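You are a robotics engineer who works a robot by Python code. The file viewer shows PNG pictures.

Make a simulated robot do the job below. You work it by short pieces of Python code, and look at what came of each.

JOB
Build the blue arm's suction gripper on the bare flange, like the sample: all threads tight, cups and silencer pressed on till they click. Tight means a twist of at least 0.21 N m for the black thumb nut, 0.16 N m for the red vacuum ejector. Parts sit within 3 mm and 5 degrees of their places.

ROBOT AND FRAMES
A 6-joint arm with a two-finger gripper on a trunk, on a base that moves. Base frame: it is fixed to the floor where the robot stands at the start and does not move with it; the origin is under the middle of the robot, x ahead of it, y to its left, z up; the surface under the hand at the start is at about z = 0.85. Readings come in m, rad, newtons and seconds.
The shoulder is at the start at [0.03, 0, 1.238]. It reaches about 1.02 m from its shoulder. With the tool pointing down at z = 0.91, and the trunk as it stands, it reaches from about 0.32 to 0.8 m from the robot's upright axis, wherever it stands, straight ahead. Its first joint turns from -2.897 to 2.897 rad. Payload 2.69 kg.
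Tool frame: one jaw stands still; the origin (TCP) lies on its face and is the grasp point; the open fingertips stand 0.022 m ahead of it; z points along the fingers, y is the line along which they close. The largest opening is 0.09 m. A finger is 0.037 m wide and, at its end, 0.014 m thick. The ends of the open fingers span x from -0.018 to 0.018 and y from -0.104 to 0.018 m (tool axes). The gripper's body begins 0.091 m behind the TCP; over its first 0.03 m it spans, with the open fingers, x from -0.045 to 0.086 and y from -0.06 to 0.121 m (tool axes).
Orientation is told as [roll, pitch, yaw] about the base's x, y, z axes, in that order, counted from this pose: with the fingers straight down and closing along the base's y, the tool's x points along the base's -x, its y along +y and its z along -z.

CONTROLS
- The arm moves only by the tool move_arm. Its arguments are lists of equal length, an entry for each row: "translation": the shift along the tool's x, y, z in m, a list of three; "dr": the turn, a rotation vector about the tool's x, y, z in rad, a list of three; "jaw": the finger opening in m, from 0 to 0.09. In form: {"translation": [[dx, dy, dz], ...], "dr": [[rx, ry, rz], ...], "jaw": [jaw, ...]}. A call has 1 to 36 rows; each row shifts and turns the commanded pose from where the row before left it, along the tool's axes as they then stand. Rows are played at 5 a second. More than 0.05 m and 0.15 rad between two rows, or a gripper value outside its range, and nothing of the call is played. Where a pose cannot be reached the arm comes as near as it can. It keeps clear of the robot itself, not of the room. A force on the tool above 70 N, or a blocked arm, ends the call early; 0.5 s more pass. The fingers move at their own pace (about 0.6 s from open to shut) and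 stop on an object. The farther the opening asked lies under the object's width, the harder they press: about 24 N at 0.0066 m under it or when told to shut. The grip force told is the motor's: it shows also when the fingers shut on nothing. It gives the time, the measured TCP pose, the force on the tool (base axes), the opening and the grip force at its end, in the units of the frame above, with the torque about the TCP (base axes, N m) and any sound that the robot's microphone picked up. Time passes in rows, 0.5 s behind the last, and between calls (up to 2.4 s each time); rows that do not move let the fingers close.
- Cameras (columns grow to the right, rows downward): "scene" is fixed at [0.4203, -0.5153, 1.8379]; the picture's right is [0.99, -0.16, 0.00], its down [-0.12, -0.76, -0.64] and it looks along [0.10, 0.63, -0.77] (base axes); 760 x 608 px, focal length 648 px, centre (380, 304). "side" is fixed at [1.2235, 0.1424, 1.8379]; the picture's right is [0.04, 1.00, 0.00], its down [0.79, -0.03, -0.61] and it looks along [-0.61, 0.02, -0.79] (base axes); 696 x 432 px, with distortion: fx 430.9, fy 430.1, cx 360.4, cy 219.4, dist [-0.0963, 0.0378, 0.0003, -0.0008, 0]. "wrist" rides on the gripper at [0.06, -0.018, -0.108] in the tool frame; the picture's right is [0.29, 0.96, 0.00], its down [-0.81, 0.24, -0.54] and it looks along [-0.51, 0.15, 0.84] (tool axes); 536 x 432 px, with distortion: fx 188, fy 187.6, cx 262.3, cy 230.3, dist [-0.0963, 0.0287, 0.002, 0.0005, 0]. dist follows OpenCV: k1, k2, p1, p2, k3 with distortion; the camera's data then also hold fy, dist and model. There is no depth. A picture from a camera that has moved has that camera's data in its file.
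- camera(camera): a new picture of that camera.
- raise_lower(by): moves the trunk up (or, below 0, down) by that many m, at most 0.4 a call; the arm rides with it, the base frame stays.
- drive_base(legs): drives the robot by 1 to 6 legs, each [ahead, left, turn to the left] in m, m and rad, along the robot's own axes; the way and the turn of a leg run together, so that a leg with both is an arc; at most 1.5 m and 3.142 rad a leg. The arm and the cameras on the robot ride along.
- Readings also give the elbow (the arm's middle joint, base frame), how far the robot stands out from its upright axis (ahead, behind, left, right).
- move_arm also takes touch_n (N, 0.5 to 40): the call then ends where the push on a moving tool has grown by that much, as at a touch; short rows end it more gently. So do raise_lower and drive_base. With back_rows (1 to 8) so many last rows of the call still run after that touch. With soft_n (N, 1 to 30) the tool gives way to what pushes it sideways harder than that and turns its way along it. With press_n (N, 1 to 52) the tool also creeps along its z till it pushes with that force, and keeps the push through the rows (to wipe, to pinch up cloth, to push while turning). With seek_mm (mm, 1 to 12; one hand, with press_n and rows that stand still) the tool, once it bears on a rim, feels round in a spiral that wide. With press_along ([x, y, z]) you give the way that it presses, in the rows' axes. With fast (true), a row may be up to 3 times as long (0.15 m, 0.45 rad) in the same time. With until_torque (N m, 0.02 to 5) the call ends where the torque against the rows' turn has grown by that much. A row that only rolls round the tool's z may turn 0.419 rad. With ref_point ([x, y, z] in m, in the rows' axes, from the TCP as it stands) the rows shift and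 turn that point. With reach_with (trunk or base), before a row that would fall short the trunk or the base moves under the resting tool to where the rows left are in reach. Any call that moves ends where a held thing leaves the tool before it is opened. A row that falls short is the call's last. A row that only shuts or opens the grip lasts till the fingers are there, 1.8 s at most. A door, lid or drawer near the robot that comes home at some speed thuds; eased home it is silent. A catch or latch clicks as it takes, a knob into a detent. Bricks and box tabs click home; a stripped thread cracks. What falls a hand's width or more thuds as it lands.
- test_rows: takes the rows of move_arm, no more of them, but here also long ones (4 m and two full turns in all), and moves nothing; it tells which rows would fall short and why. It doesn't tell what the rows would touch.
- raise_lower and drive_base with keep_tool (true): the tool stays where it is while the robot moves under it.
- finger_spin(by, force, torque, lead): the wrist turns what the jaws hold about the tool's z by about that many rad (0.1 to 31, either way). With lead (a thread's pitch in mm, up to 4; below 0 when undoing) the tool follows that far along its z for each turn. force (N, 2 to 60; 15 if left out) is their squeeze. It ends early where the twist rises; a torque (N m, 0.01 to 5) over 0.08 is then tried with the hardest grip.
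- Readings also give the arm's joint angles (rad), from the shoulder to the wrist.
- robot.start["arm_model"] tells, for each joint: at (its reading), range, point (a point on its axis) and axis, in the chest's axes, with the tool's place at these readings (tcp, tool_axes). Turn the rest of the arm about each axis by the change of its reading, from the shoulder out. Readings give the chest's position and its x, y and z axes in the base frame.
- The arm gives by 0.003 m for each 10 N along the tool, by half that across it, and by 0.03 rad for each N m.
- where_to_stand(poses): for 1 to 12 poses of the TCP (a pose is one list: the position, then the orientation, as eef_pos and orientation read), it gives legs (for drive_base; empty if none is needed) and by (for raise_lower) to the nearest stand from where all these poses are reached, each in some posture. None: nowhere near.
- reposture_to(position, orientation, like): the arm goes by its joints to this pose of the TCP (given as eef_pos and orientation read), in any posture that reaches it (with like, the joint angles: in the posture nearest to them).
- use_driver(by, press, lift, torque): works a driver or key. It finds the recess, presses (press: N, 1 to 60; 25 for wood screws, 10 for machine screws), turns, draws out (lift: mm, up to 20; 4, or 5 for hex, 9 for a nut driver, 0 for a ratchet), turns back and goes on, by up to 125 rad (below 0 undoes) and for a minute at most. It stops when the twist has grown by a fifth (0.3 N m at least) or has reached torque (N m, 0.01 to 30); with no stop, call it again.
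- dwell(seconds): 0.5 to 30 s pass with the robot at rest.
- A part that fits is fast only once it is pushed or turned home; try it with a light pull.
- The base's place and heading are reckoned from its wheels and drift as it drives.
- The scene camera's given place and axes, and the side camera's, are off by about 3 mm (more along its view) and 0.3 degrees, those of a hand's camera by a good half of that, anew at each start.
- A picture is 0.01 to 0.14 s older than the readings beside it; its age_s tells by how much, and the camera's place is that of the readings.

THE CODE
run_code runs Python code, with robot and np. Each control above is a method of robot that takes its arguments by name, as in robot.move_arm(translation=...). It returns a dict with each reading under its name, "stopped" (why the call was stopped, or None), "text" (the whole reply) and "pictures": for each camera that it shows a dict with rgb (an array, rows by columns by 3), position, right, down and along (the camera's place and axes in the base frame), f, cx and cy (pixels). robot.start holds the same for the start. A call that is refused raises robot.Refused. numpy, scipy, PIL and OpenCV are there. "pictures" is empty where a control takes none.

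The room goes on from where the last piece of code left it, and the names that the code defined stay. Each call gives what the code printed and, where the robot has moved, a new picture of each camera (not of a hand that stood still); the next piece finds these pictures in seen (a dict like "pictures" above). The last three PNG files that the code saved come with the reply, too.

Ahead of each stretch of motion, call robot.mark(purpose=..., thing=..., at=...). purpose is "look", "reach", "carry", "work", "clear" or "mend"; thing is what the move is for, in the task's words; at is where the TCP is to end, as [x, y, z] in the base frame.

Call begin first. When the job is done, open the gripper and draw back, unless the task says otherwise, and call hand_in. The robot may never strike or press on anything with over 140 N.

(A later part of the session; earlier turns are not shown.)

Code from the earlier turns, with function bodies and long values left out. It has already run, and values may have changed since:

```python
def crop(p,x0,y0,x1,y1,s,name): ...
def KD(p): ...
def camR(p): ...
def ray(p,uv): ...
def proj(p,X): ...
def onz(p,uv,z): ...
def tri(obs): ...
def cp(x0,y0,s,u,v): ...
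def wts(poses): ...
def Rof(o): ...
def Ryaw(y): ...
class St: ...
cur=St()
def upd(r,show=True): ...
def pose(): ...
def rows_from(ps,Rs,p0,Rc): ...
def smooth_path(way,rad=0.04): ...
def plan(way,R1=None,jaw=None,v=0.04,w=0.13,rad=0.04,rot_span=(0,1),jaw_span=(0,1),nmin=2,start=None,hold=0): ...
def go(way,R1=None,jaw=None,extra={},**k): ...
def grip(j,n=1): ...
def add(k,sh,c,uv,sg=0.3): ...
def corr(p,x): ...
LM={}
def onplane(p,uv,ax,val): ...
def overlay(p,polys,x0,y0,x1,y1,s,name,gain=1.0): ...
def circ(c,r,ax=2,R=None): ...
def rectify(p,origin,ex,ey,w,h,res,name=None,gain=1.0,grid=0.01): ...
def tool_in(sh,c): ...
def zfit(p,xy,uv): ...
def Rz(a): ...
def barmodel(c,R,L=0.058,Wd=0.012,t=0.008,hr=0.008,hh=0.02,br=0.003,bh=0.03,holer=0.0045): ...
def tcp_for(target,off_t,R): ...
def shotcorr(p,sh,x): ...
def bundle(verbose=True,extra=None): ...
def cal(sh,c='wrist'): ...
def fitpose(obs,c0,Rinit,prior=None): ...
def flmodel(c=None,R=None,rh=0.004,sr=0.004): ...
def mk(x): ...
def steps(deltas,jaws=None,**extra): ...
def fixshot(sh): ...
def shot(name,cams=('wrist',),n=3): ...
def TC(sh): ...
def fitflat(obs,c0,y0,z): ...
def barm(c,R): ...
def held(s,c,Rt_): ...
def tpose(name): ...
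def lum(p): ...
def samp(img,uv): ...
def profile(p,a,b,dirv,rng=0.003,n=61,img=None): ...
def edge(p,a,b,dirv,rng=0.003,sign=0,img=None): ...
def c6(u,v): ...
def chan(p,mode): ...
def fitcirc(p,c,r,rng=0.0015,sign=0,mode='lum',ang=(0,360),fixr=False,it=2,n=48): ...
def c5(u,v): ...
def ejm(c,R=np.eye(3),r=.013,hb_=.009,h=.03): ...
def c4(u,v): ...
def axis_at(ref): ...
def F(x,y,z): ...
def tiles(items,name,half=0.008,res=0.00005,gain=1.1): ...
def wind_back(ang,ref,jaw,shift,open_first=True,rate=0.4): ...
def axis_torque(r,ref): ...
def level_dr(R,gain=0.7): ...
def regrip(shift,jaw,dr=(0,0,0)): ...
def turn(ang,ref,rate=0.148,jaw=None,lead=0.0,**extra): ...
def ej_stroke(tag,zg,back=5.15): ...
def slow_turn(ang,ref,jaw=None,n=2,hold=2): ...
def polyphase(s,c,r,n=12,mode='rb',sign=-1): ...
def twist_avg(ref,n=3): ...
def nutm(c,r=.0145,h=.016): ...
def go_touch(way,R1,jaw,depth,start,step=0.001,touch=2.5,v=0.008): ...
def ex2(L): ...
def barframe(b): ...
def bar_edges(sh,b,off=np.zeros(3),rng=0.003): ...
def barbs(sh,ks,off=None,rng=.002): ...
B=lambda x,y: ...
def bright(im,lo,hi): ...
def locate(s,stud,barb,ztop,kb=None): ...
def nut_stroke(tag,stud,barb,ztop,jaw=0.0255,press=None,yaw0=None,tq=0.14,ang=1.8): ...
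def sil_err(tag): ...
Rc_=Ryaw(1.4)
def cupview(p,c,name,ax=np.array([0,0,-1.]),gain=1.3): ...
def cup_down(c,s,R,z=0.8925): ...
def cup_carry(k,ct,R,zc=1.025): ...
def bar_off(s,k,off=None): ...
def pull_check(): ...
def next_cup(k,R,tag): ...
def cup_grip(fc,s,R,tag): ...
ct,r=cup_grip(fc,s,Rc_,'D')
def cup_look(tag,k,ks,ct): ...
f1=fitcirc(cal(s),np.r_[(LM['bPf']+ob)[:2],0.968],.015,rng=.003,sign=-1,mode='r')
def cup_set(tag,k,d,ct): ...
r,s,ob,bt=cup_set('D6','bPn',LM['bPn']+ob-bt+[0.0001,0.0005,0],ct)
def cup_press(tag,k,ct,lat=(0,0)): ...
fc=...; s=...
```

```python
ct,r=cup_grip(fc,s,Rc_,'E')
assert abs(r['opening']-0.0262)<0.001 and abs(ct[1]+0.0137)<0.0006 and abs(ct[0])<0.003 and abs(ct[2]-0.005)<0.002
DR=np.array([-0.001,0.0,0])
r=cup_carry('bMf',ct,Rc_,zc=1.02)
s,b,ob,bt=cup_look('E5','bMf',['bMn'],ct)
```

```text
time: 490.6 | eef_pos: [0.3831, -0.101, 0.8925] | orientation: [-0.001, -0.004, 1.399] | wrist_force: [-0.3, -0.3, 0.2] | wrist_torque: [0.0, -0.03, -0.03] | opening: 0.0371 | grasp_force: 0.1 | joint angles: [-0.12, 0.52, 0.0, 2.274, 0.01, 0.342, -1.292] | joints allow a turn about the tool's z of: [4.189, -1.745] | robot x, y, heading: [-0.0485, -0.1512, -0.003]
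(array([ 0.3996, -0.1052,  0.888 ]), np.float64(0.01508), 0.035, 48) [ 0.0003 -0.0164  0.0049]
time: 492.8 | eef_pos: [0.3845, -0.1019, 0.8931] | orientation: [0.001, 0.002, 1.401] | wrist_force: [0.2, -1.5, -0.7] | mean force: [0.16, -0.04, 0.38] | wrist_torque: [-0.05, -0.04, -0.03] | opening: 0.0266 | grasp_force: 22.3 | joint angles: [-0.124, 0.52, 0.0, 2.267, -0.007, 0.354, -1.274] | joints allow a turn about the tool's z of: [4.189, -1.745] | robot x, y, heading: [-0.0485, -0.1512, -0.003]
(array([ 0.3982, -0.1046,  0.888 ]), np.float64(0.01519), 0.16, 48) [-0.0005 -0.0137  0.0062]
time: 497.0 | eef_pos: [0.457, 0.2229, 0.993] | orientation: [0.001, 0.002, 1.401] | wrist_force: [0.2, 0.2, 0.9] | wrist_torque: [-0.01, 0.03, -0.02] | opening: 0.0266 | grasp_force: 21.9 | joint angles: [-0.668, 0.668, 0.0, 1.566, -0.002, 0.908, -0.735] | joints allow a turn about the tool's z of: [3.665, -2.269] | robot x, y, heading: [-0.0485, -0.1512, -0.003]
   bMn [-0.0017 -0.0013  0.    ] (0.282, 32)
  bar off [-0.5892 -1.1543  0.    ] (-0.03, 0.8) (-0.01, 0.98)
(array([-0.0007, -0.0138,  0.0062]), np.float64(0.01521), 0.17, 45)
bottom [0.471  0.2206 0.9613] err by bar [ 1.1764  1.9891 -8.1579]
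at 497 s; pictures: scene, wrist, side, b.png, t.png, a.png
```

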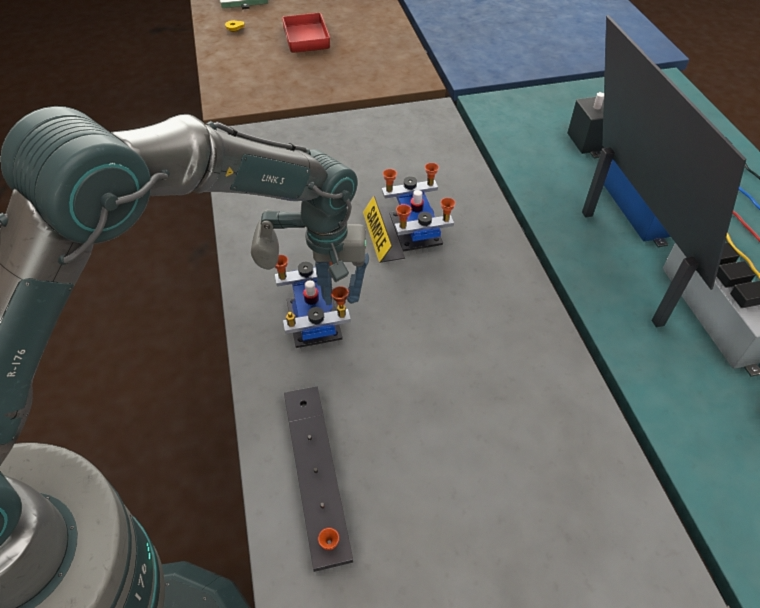

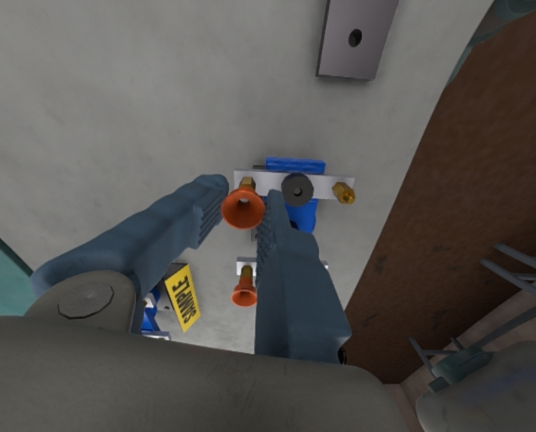

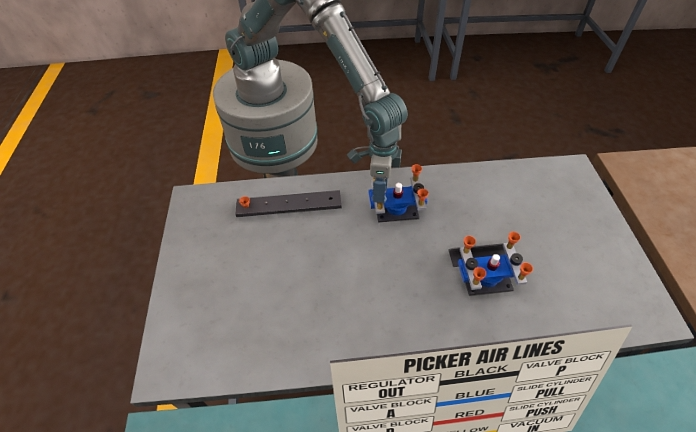

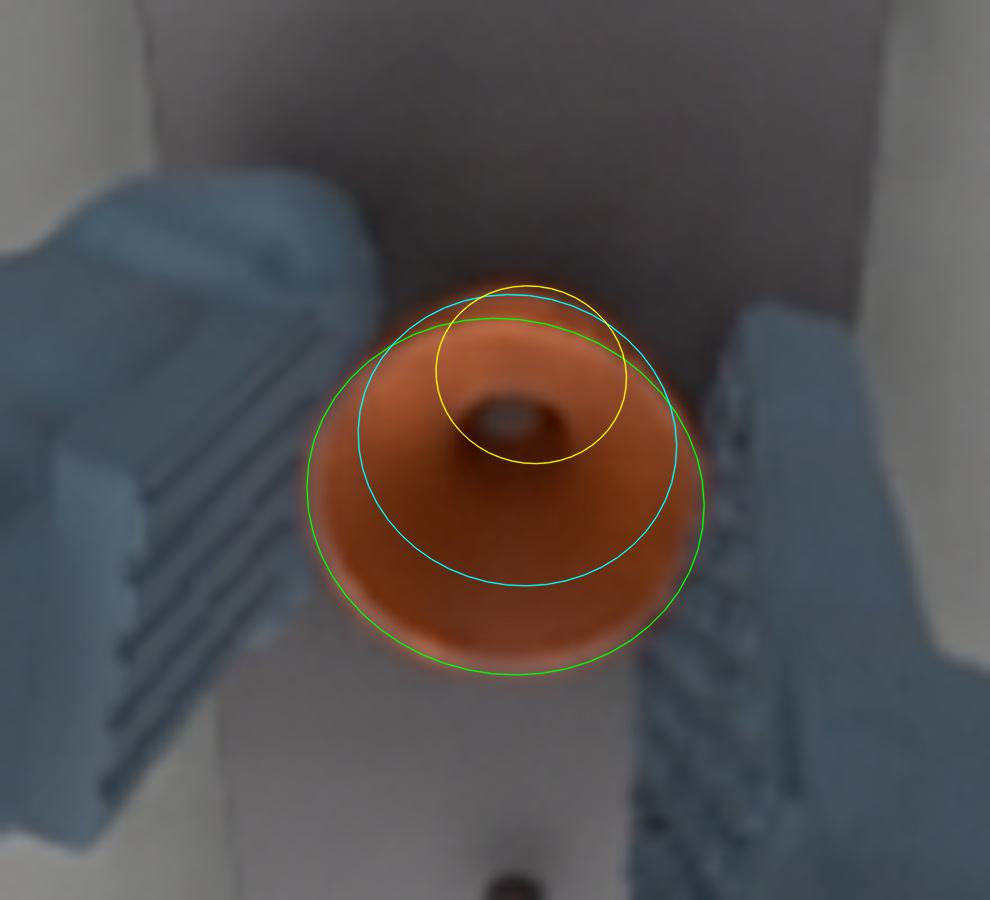

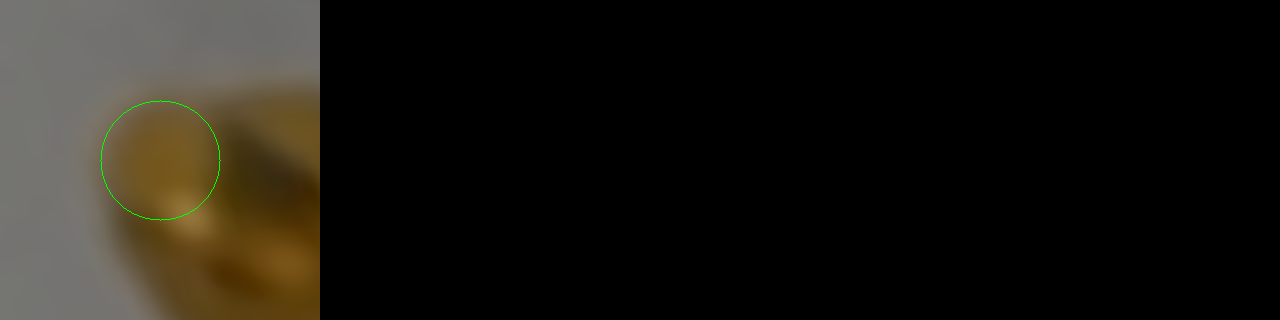

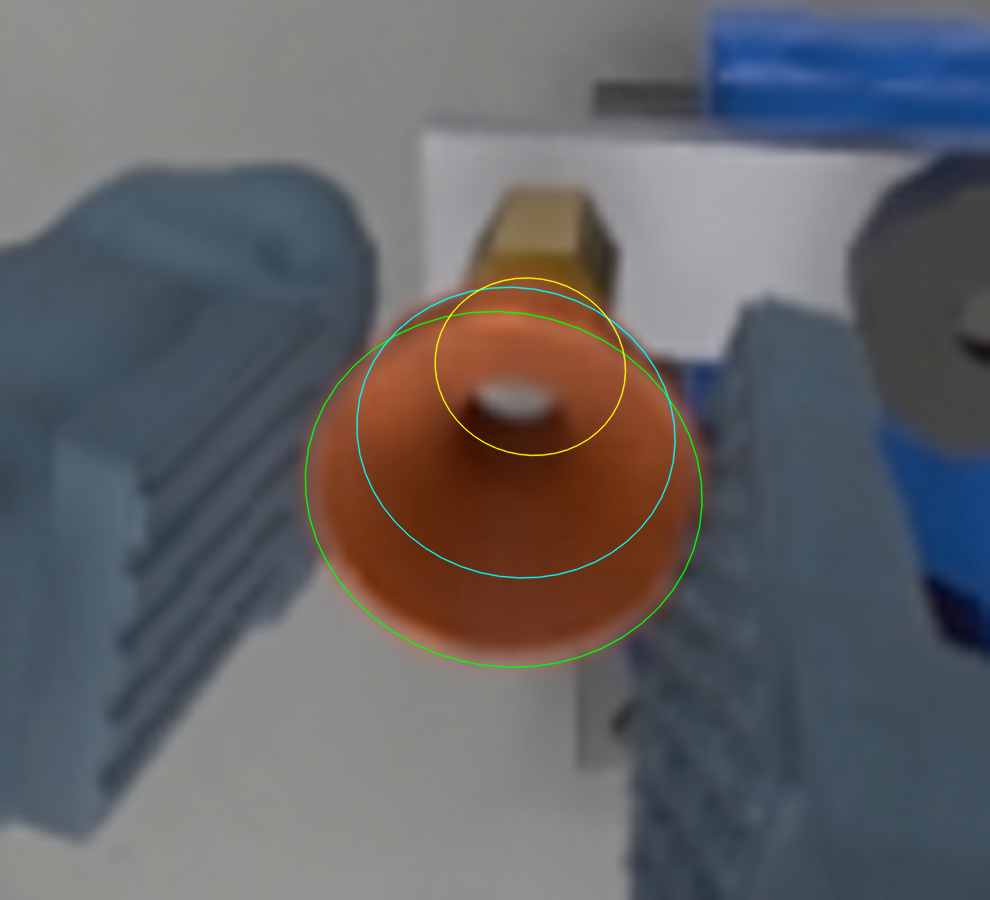

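```python
r,s,ob,bt=cup_set('E6','bMf',LM['bMf']+ob-bt+[-0.0006,0.0005,0],ct)
```

```text
time: 500.4 | eef_pos: [0.4573, 0.2263, 0.9828] | orientation: [0.0, 0.002, 1.401] | wrist_force: [0.9, -1.0, 1.8] | wrist_torque: [-0.06, -0.09, 0.01] | opening: 0.0266 | grasp_force: 21.8 | joint angles: [-0.674, 0.689, 0.0, 1.557, -0.003, 0.895, -0.726] | joints allow a turn about the tool's z of: [3.665, -2.269] | robot x, y, heading: [-0.0485, -0.1512, -0.003] | stopped in row 14: the force on the tool changed by as much as was asked; the commanded pose now lies on the row's line, as far along as the tool got
  bar off [-0.7723 -0.8262  0.    ] (-0.01, 0.8) (-0.0, 0.96)
(array([-0.0006, -0.0137,  0.0062]), np.float64(0.0152), 0.209, 46)
bottom [0.4714 0.2254 0.9512] err by bar [ 0.4961 -2.524   1.9343]
at 500 s; pictures: scene, wrist, side, a.png
```

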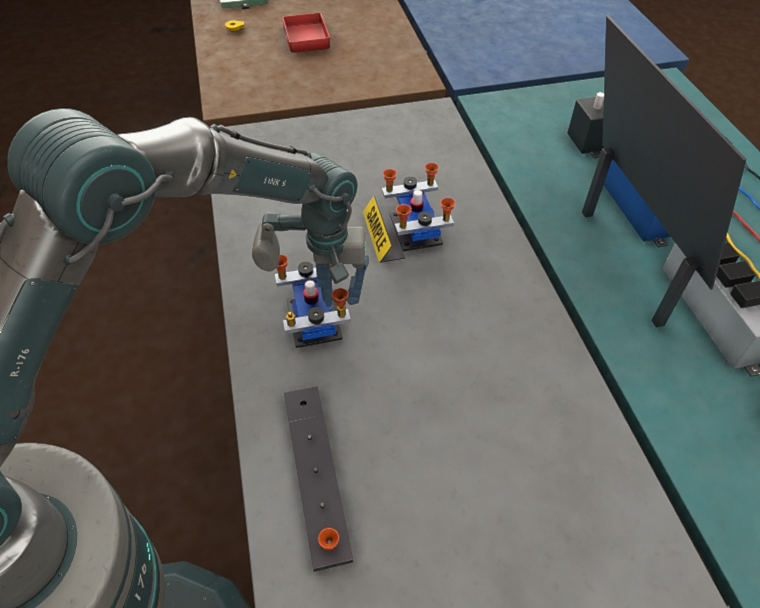

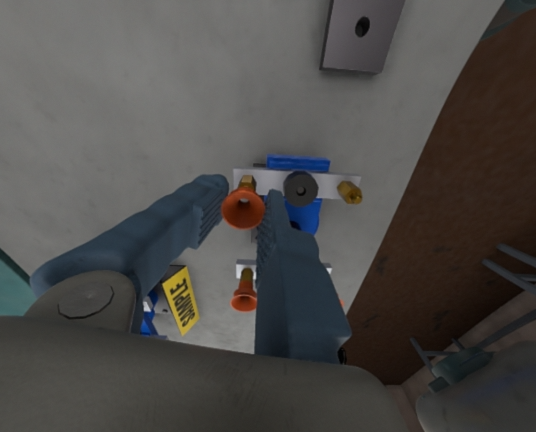

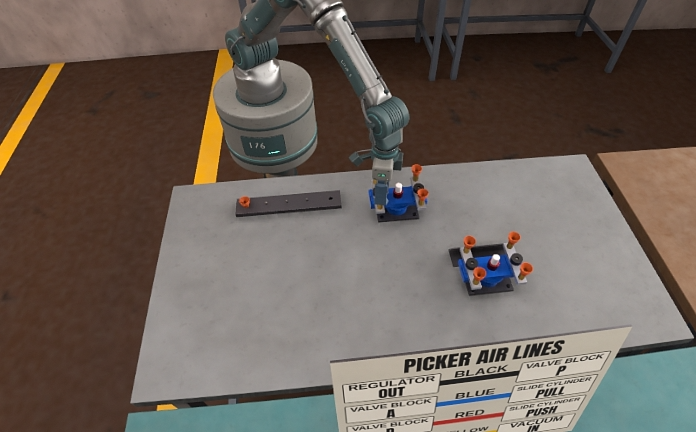

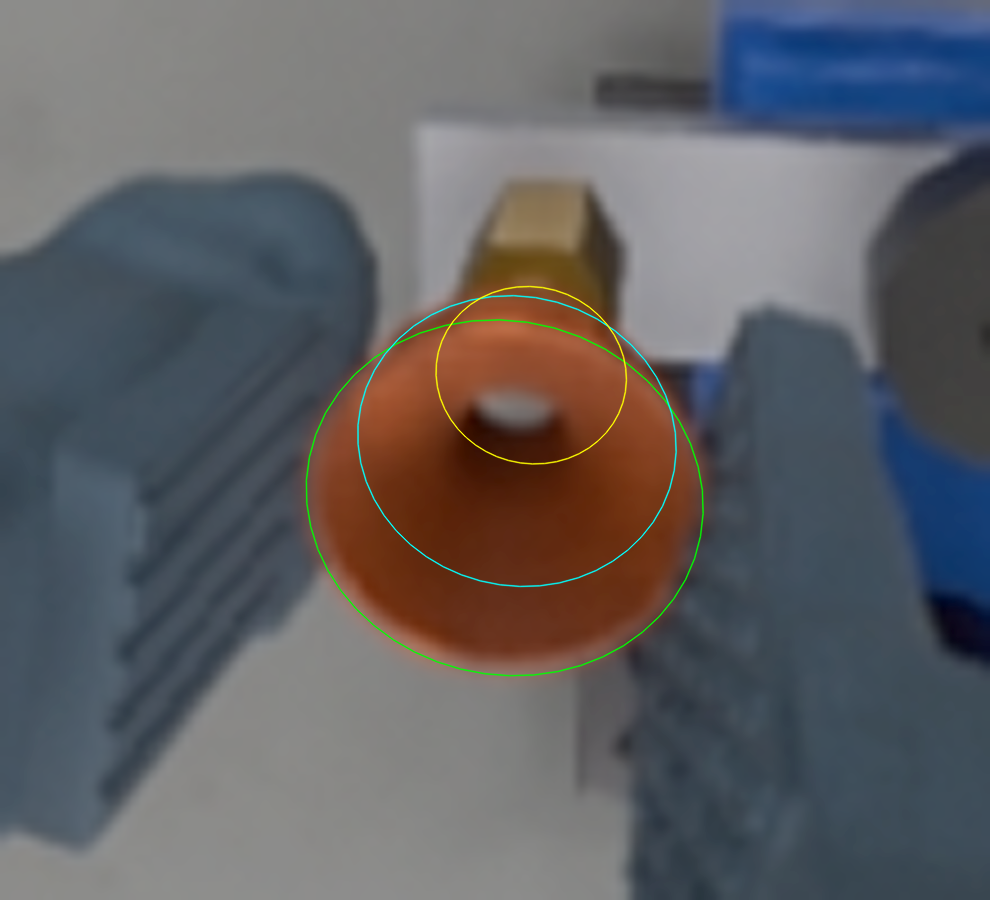

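```python
r=steps([[0,-0.0006,0.0007],[0,-0.0011,0]])
s,b,ob,bt=cup_look('E7','bMf',[],ct)
d=LM['bMf']+ob-bt+[-0.0006,0.0005,0]
if np.linalg.norm(d[:2])<0.0012:
    r,s,ob,bt=cup_set('E8','bMf',d*0.8,ct)
```

```text
time: 501.1 | eef_pos: [0.4584, 0.2265, 0.984] | orientation: [0.001, 0.002, 1.401] | wrist_force: [0.6, 0.2, -0.5] | wrist_torque: [0.0, 0.0, 0.02] | opening: 0.0266 | grasp_force: 21.9 | joint angles: [-0.672, 0.688, 0.0, 1.56, -0.002, 0.895, -0.731] | joints allow a turn about the tool's z of: [3.665, -2.269] | robot x, y, heading: [-0.0485, -0.1512, -0.003]
  bar off [ 0.2242 -0.5967  0.    ] (-0.02, 0.73) (0.01, 1.07)
(array([-0.0006, -0.0138,  0.0062]), np.float64(0.01522), 0.269, 45)
bottom [0.4726 0.2242 0.9514] err by bar [ 0.3809 -1.1252  1.7324]
time: 504.4 | eef_pos: [0.4576, 0.2253, 0.9742] | orientation: [0.005, 0.004, 1.4] | wrist_force: [1.3, 0.6, -2.2] | wrist_torque: [0.04, 0.06, 0.01] | opening: 0.0266 | grasp_force: 21.9 | joint angles: [-0.67, 0.698, 0.0, 1.567, 0.002, 0.878, -0.735] | joints allow a turn about the tool's z of: [3.665, -2.269] | robot x, y, heading: [-0.0485, -0.1512, -0.003] | heard: snap | stopped in row 14: the force on the tool changed by as much as was asked; the commanded pose now lies on the row's line, as far along as the tool got
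  bar off [-0.3268 -0.7452  0.    ] (0.02, 0.9) (-0.0, 1.0)
(array([-0.0007, -0.0138,  0.0062]), np.float64(0.01518), 0.245, 45)
bottom [0.4719 0.2235 0.9418] err by bar [ 0.4454 -0.5351 11.4073]
at 504 s; pictures: scene, wrist, side, a.png
```

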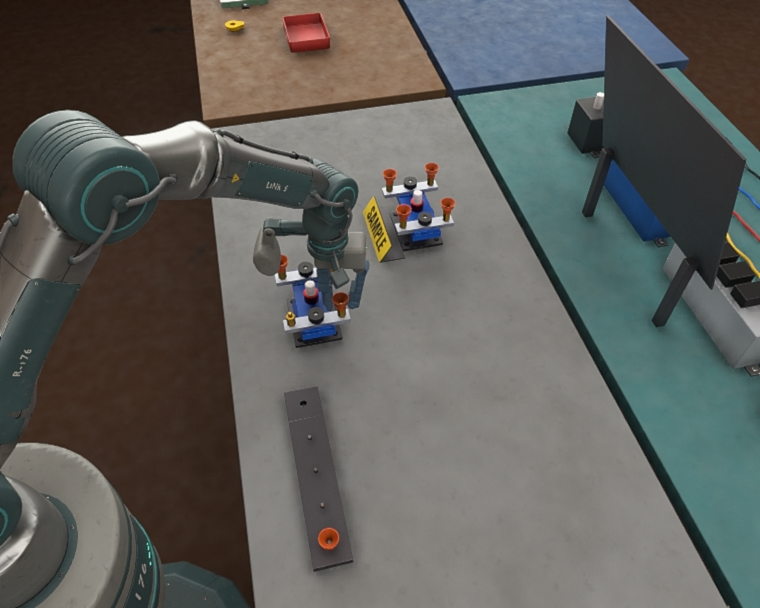

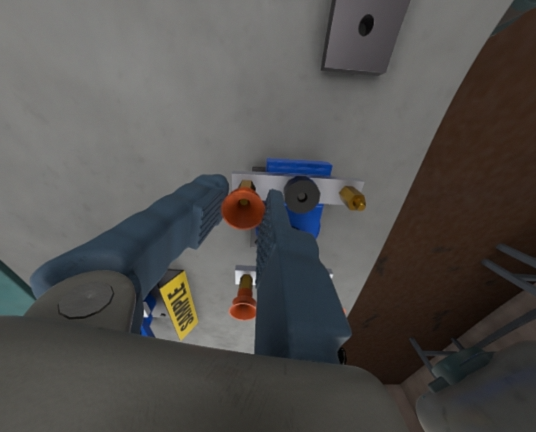

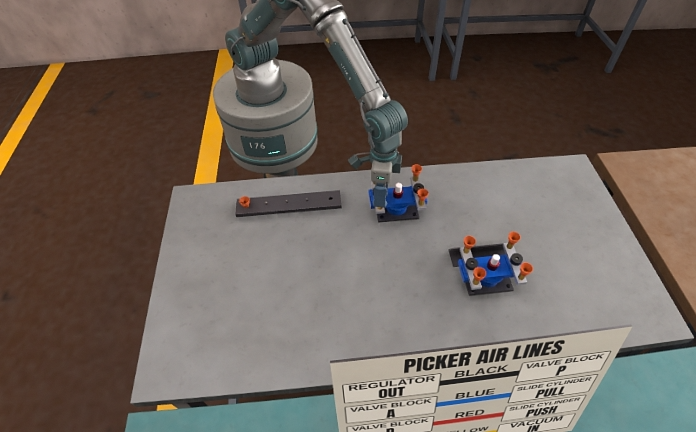

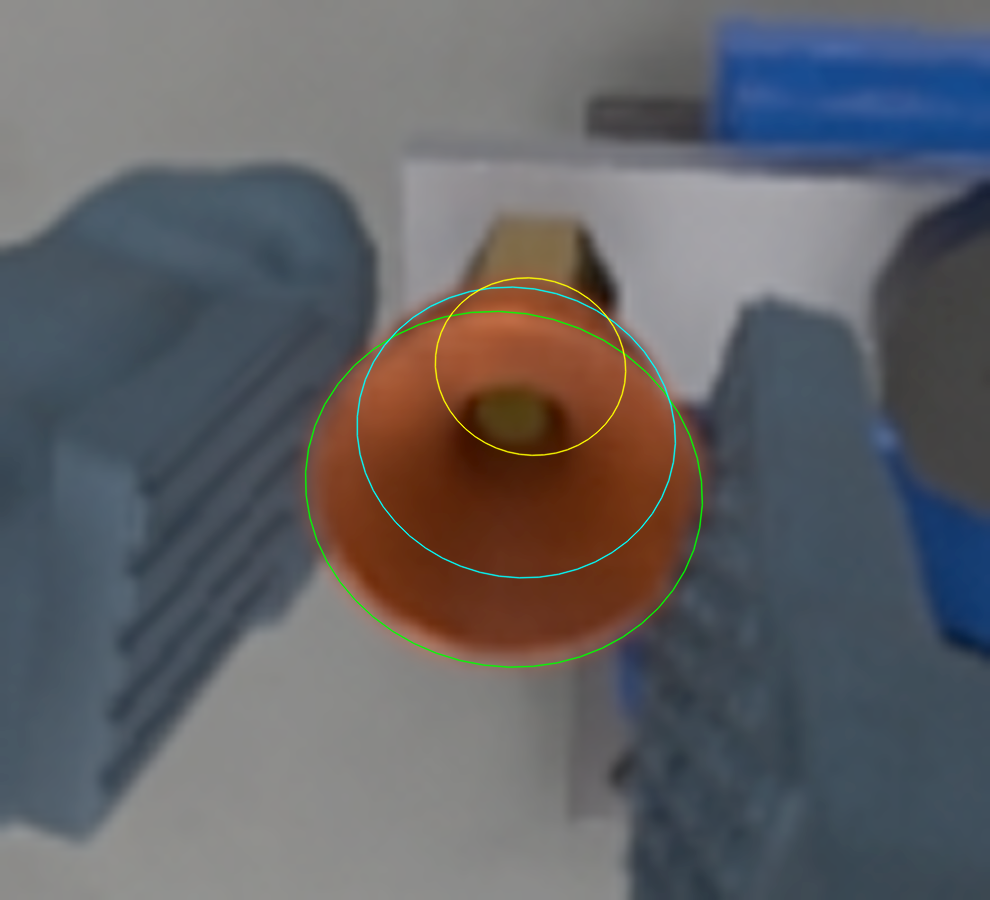

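```python
if pull_check():
    s,fc=next_cup('cup4',Rc_,'F1')
```

```text
time: 505.0 | eef_pos: [0.4576, 0.2253, 0.9742] | orientation: [0.005, 0.002, 1.4] | wrist_force: [1.6, 2.3, -4.6] | mean force: [1.69, 2.11, -3.4] | wrist_torque: [0.06, 0.06, 0.02] | opening: 0.0266 | grasp_force: 22.6 | joint angles: [-0.67, 0.696, 0.0, 1.569, 0.002, 0.876, -0.737] | joints allow a turn about the tool's z of: [3.665, -2.269] | robot x, y, heading: [-0.0484, -0.1512, -0.003]
  pull -3.4 rise 0.0
time: 505.8 | eef_pos: [0.4564, 0.2253, 0.9736] | orientation: [-0.001, 0.001, 1.403] | wrist_force: [-0.4, -0.8, -1.2] | wrist_torque: [0.02, 0.0, -0.02] | opening: 0.0364 | grasp_force: 0.2 | joint angles: [-0.672, 0.695, 0.0, 1.574, -0.005, 0.871, -0.728] | joints allow a turn about the tool's z of: [3.665, -2.269] | robot x, y, heading: [-0.0485, -0.1512, -0.003]
time: 510.3 | eef_pos: [0.3851, -0.1625, 0.9187] | orientation: [-0.001, -0.003, 1.397] | wrist_force: [0.0, 0.8, 0.3] | wrist_torque: [0.03, -0.01, 0.01] | opening: 0.0398 | grasp_force: 0.0 | joint angles: [0.03, 0.459, 0.0, 2.269, 0.007, 0.41, -1.433] | joints allow a turn about the tool's z of: [4.363, -1.571] | robot x, y, heading: [-0.0485, -0.1512, -0.003]
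(array([ 0.404 , -0.1644,  0.888 ]), np.float64(0.01523), 0.014, 48) [-0.0012 -0.0176  0.0306]
at 510 s; pictures: scene, wrist, side, a.png
```

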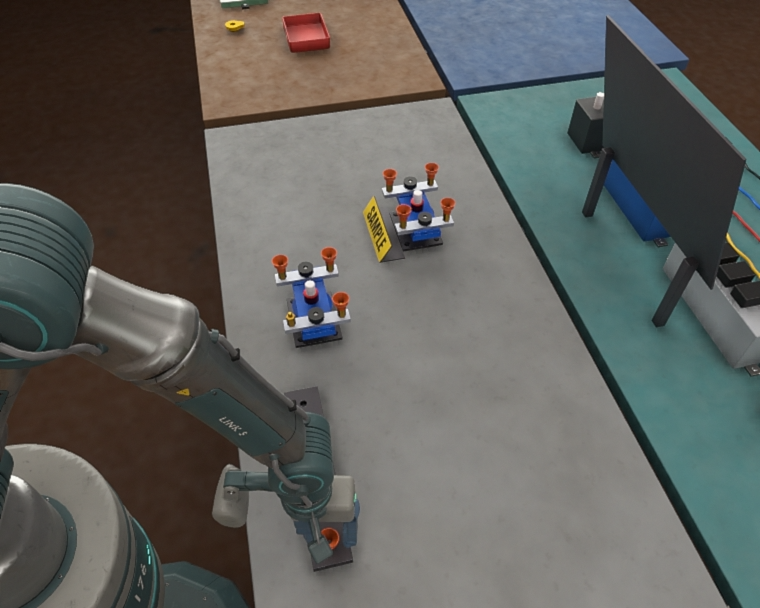

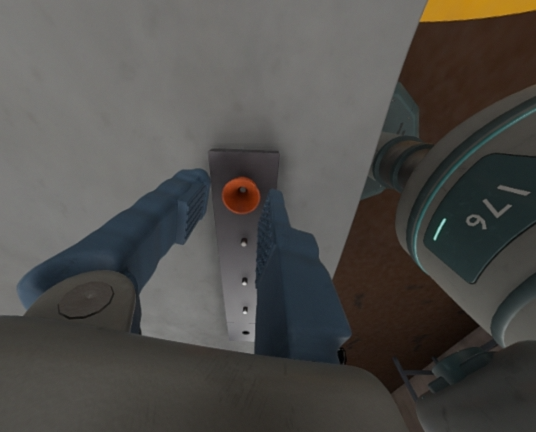

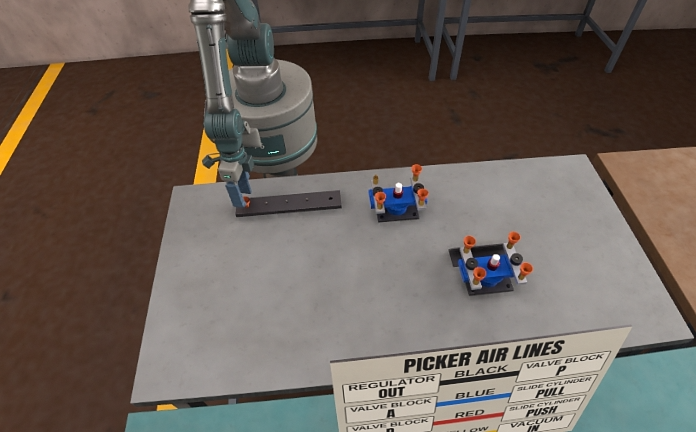

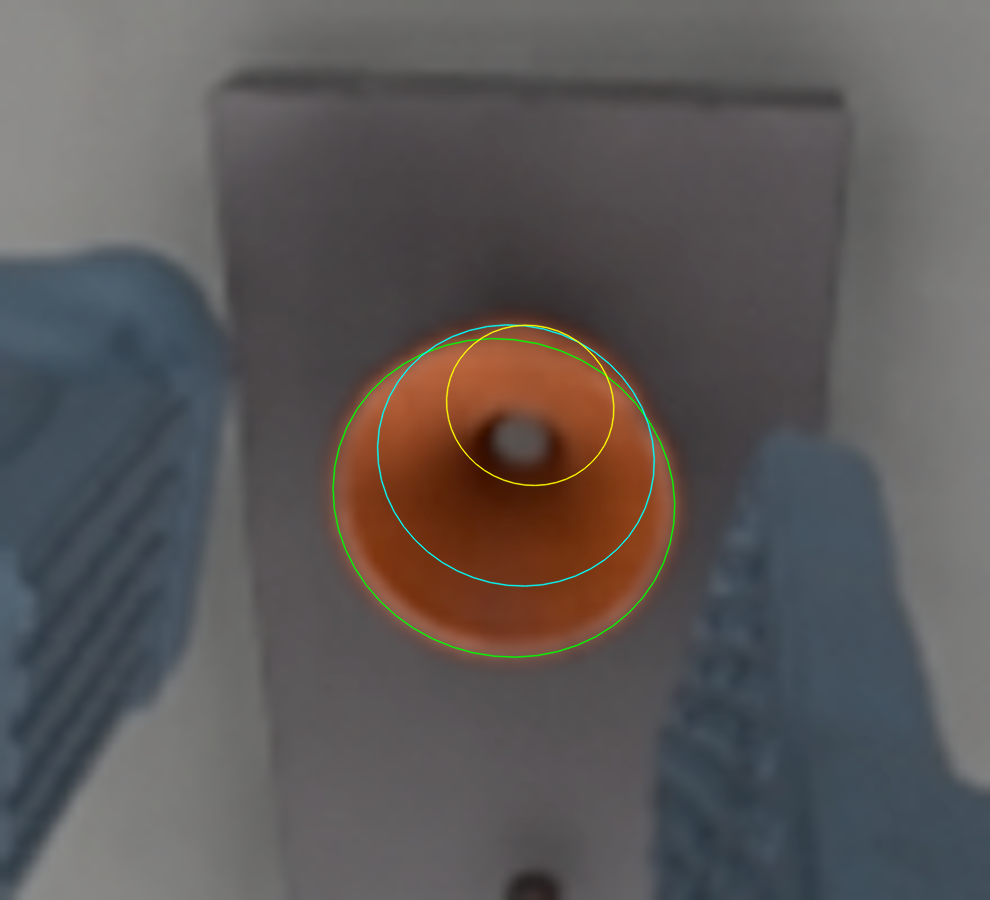

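```python
ct,r=cup_grip(fc,s,Rc_,'F')
assert abs(r['opening']-0.0262)<0.001 and abs(ct[1]+0.0137)<0.0006 and abs(ct[0])<0.003 and abs(ct[2]-0.005)<0.002
r=cup_carry('bMn',ct,Rc_,zc=1.02)
s,b,ob,bt=cup_look('F5','bMn',[],ct)
```

```text
time: 512.0 | eef_pos: [0.3854, -0.1591, 0.8926] | orientation: [0.003, -0.003, 1.404] | wrist_force: [-0.4, 0.0, 0.6] | wrist_torque: [0.02, 0.04, 0.04] | opening: 0.0398 | grasp_force: 0.0 | joint angles: [0.024, 0.522, 0.0, 2.269, 0.009, 0.347, -1.438] | joints allow a turn about the tool's z of: [4.363, -1.571] | robot x, y, heading: [-0.0485, -0.1512, -0.003]
(array([ 0.4035, -0.1645,  0.888 ]), np.float64(0.01507), 0.019, 48) [ 0.0012 -0.018   0.0046]
time: 513.6 | eef_pos: [0.3889, -0.1625, 0.8929] | orientation: [0.004, -0.003, 1.404] | wrist_force: [0.3, -0.1, -0.4] | mean force: [0.49, 0.17, 0.39] | wrist_torque: [0.01, -0.05, -0.02] | opening: 0.0264 | grasp_force: 23.2 | joint angles: [0.03, 0.525, 0.0, 2.258, 0.01, 0.36, -1.443] | joints allow a turn about the tool's z of: [4.363, -1.571] | robot x, y, heading: [-0.0485, -0.1512, -0.003]
(array([ 0.403, -0.165,  0.888]), np.float64(0.01528), 0.145, 48) [-0.0003 -0.0136  0.0058]
time: 518.1 | eef_pos: [0.3669, 0.2201, 0.9901] | orientation: [0.002, 0.009, 1.403] | wrist_force: [0.3, 0.2, 0.4] | wrist_torque: [0.01, 0.02, -0.02] | opening: 0.0264 | grasp_force: 23.2 | joint angles: [-0.77, 0.538, 0.0, 1.82, -0.005, 0.789, -0.63] | joints allow a turn about the tool's z of: [3.491, -2.269] | robot x, y, heading: [-0.0485, -0.1512, -0.003]
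  bar off [-1.6904 -1.0302  0.    ] (-0.01, 1.56) (0.02, 1.0)
(array([-0.0005, -0.0137,  0.0058]), np.float64(0.01521), 0.153, 47)
bottom [0.3814 0.2181 0.9586] err by bar [-1.3601 -1.7388 -5.3968]
at 518 s; pictures: scene, wrist, side, b.png, a.png
```

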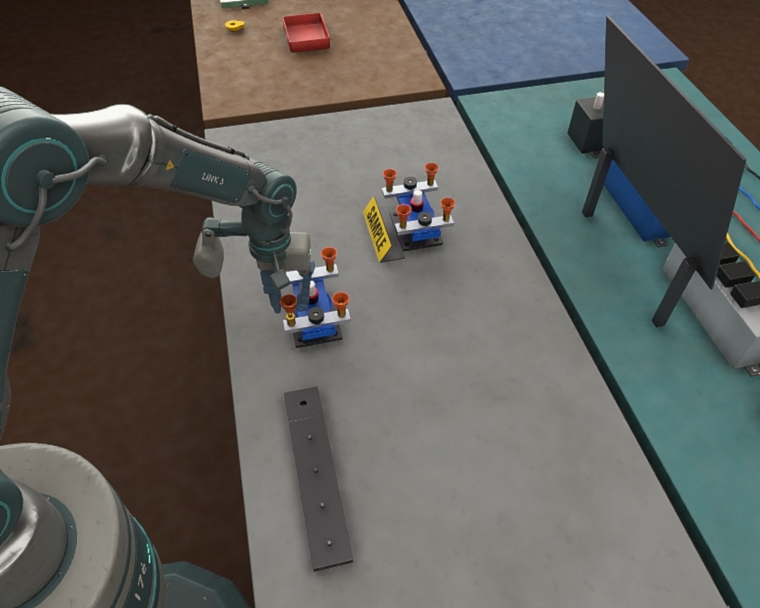

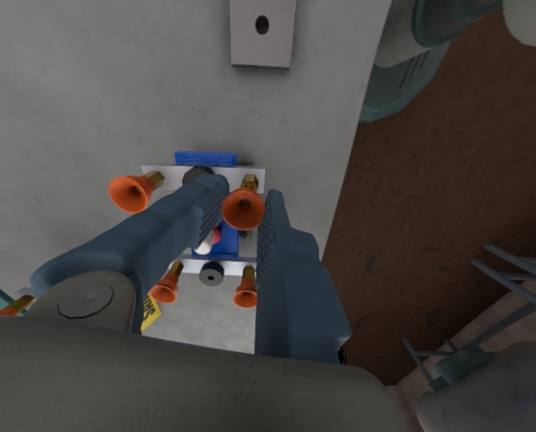

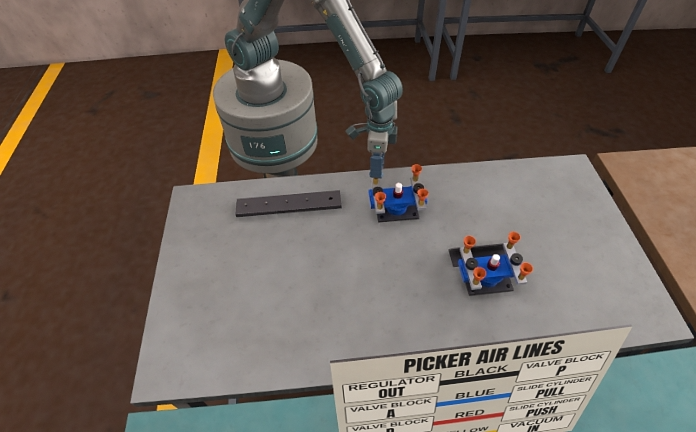

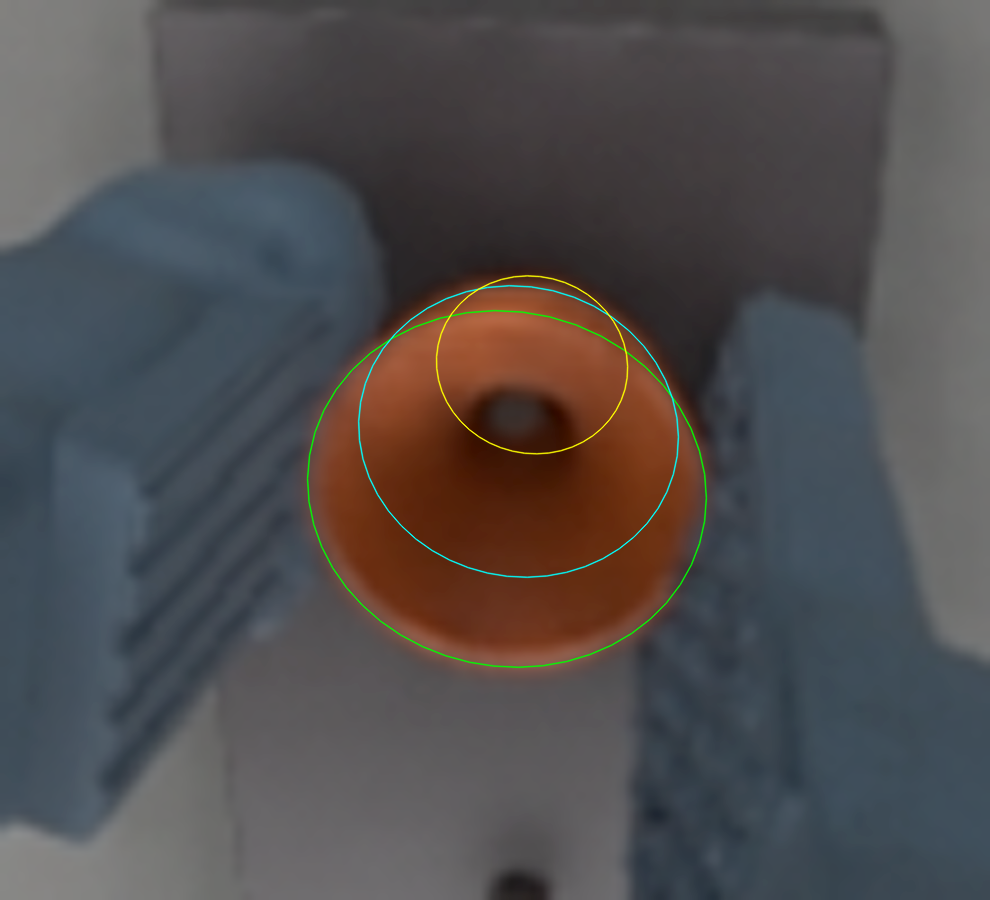

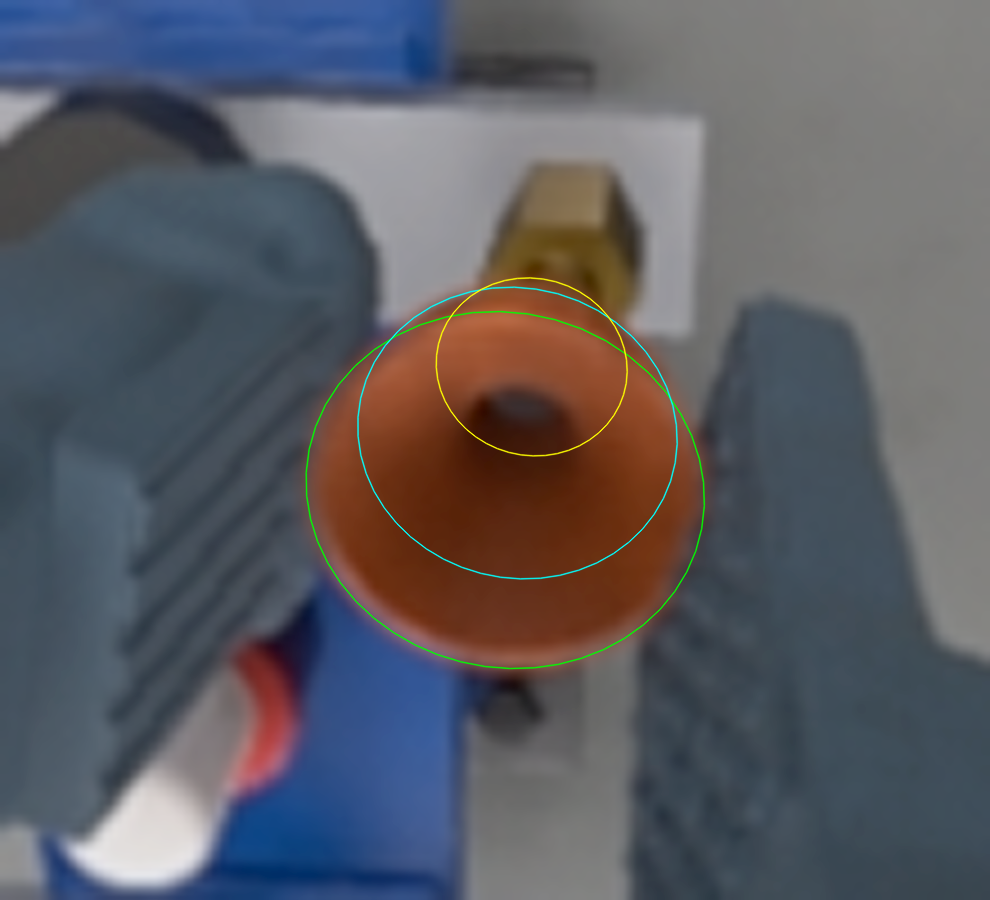

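```python
d=LM['bMn']+ob-bt+[0.0,0.0005,0]; d[2]=0
r=steps([d*0.5+[0,0,-0.0015],d*0.5+[0,0,-0.0015],[0,0,-0.001]],touch_n=4.0)
s,b,ob,bt=cup_look('F6','bMn',[],ct)
d=LM['bMn']+ob-bt+[0.0,0.0005,0]
r,s,ob,bt=cup_set('F7','bMn',d*0.8,ct)
```

```text
time: 519.2 | eef_pos: [0.3661, 0.2199, 0.9838] | orientation: [0.002, 0.009, 1.403] | wrist_force: [-0.7, 0.3, 0.3] | wrist_torque: [-0.01, -0.04, 0.0] | opening: 0.0264 | grasp_force: 23.0 | joint angles: [-0.77, 0.541, 0.0, 1.831, -0.005, 0.775, -0.63] | joints allow a turn about the tool's z of: [3.491, -2.269] | robot x, y, heading: [-0.0485, -0.1512, -0.003]
  bar off [-1.0878 -0.7579  0.    ] (-0.01, 1.12) (-0.0, 1.01)
(array([-0.0005, -0.0137,  0.0058]), np.float64(0.01522), 0.166, 47)
bottom [0.3801 0.2169 0.9523] err by bar [ 0.5459 -0.2681  0.8233]
time: 522.8 | eef_pos: [0.3667, 0.2189, 0.9734] | orientation: [0.002, 0.007, 1.403] | wrist_force: [-2.4, 1.0, -0.2] | wrist_torque: [0.05, 0.0, 0.02] | opening: 0.0264 | grasp_force: 23.2 | joint angles: [-0.768, 0.56, 0.0, 1.834, -0.005, 0.75, -0.632] | joints allow a turn about the tool's z of: [3.491, -2.269] | robot x, y, heading: [-0.0485, -0.1512, -0.003] | heard: snap | stopped in row 16: the force on the tool changed by as much as was asked; the commanded pose now lies on the row's line, as far along as the tool got
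  bar off [-0.7412 -0.2627  0.    ] (0.0, 1.32) (-0.01, 1.06)
(array([-0.0005, -0.0137,  0.0058]), np.float64(0.01522), 0.148, 48)
bottom [0.3811 0.2173 0.9423] err by bar [-0.0839 -0.135  10.8389]
at 523 s; pictures: scene, wrist, side, a.png
```

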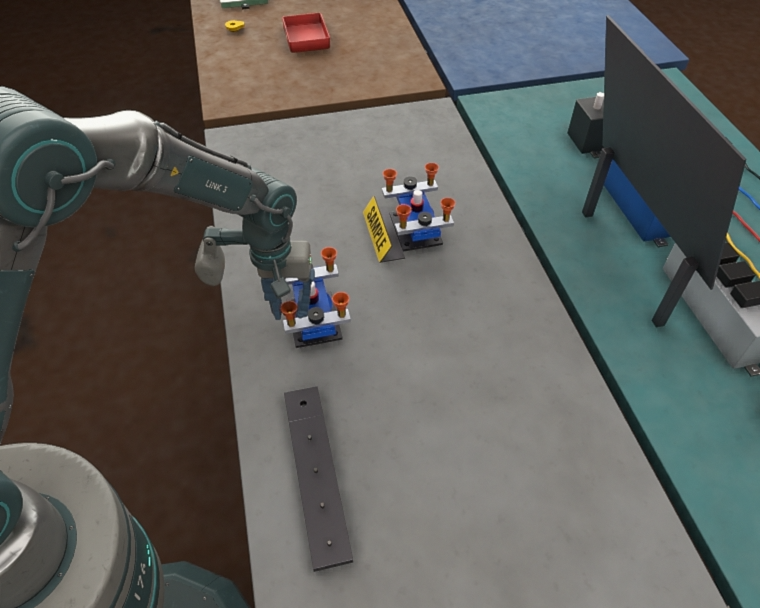

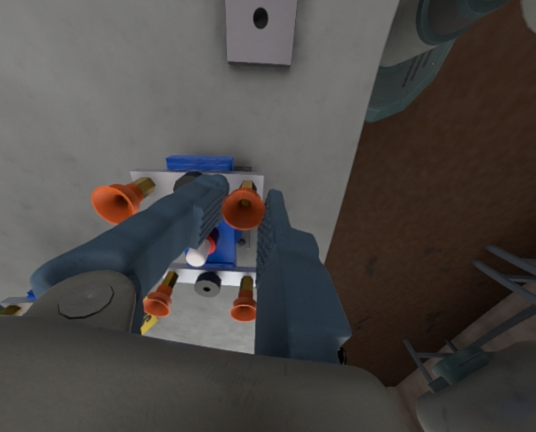

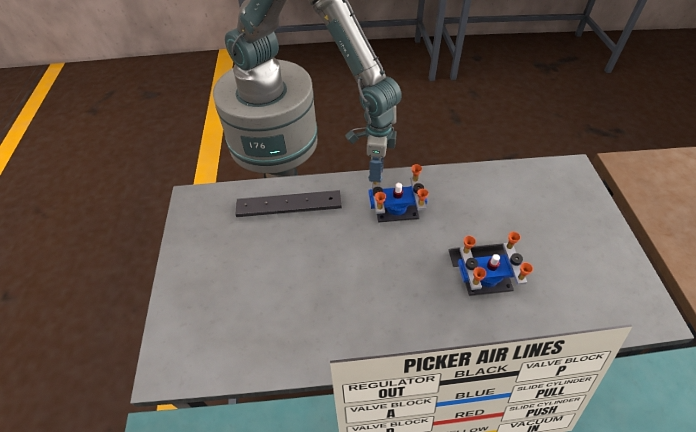

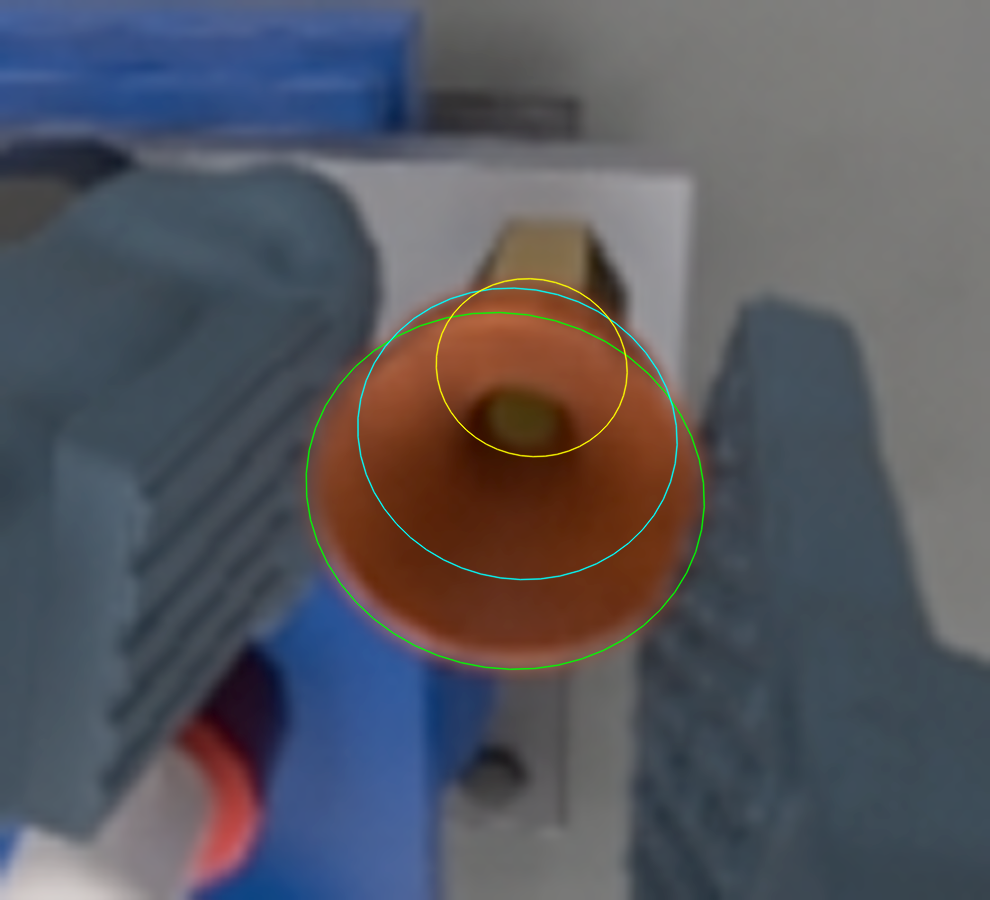

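```python
if pull_check():
    robot.mark(purpose='clear',thing='suction cup',at=[0.355,0.26,1.13])
    r=upd(robot.move_arm(translation=[[0,0,0.0012],[0,0,0]],dr=[[0,0,0]]*2,jaw=[0.0,0.037])); cur.jaw=0.037
    p0,R0_=pose(); up=p0+R0_@np.array([0,0.003,0])
    rows=plan([[up[0],up[1],1.04],[0.355,0.26,1.13]],Rc_,0.085,v=0.035,rad=0.025,start=(up,R0_),jaw_span=(0.4,1.0),hold=1)
    rows['translation']=[[0,0.003,0]]+rows['translation']; rows['dr']=[[0,0,0]]+rows['dr']; rows['jaw']=[0.037]+rows['jaw']
    r=upd(robot.move_arm(**rows)); cur.jaw=0.085
    s=shot('Z',('wrist','scene','side'),n=5)
    crop(s['scene'],255,150,475,360,5,'a.png'); crop(s['side'],355,150,545,305,6,'b.png'); crop(s['wrist'],150,120,330,270,6,'c.png')
    w_=cal(s)
    for k in ['bMn','bMf','bPn','bPf']:
        f=fitcirc(w_,np.r_[(LM[k]+DR)[:2],0.968],.015,rng=.004,sign=-1,mode='r'); print(k,(f[0]-LM[k])[:2]*1000,f[1:])
```

```text
time: 523.5 | eef_pos: [0.3667, 0.2189, 0.9734] | orientation: [0.002, 0.007, 1.403] | wrist_force: [-0.3, 0.1, -7.1] | mean force: [0.09, 0.01, -6.14] | wrist_torque: [0.06, -0.04, 0.01] | opening: 0.0264 | grasp_force: 23.7 | joint angles: [-0.77, 0.559, 0.0, 1.836, -0.005, 0.75, -0.63] | joints allow a turn about the tool's z of: [3.491, -2.269] | robot x, y, heading: [-0.0485, -0.1512, -0.003]
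  pull -6.14 rise 0.0
time: 524.2 | eef_pos: [0.3653, 0.2194, 0.975] | orientation: [0.001, 0.01, 1.392] | wrist_force: [-4.3, -0.4, -1.8] | wrist_torque: [0.03, 0.03, -0.02] | opening: 0.0372 | grasp_force: 0.1 | joint angles: [-0.768, 0.559, 0.0, 1.833, -0.005, 0.756, -0.623] | joints allow a turn about the tool's z of: [3.491, -2.269] | robot x, y, heading: [-0.0485, -0.1512, -0.003]
time: 526.2 | eef_pos: [0.3572, 0.2585, 1.1318] | orientation: [-0.005, -0.002, 1.401] | wrist_force: [-0.4, 0.7, 0.0] | wrist_torque: [-0.01, 0.04, 0.0] | opening: 0.085 | grasp_force: 0.1 | joint angles: [-0.833, 0.405, 0.0, 1.609, -0.003, 1.119, -0.569] | joints allow a turn about the tool's z of: [3.491, -2.443] | robot x, y, heading: [-0.0485, -0.1512, -0.003]
bMn [-0.9643 -1.6321] (np.float64(0.01543), 0.13, 40)
bMf [ 0.05   -1.2328] (np.float64(0.01547), 0.155, 48)
bPn [-1.115  -0.4625] (np.float64(0.01601), 0.205, 46)
bPf [-0.012  -0.0823] (np.float64(0.01578), 0.17, 48)
at 526 s; pictures: scene, wrist, side, a.png, b.png, c.png
```

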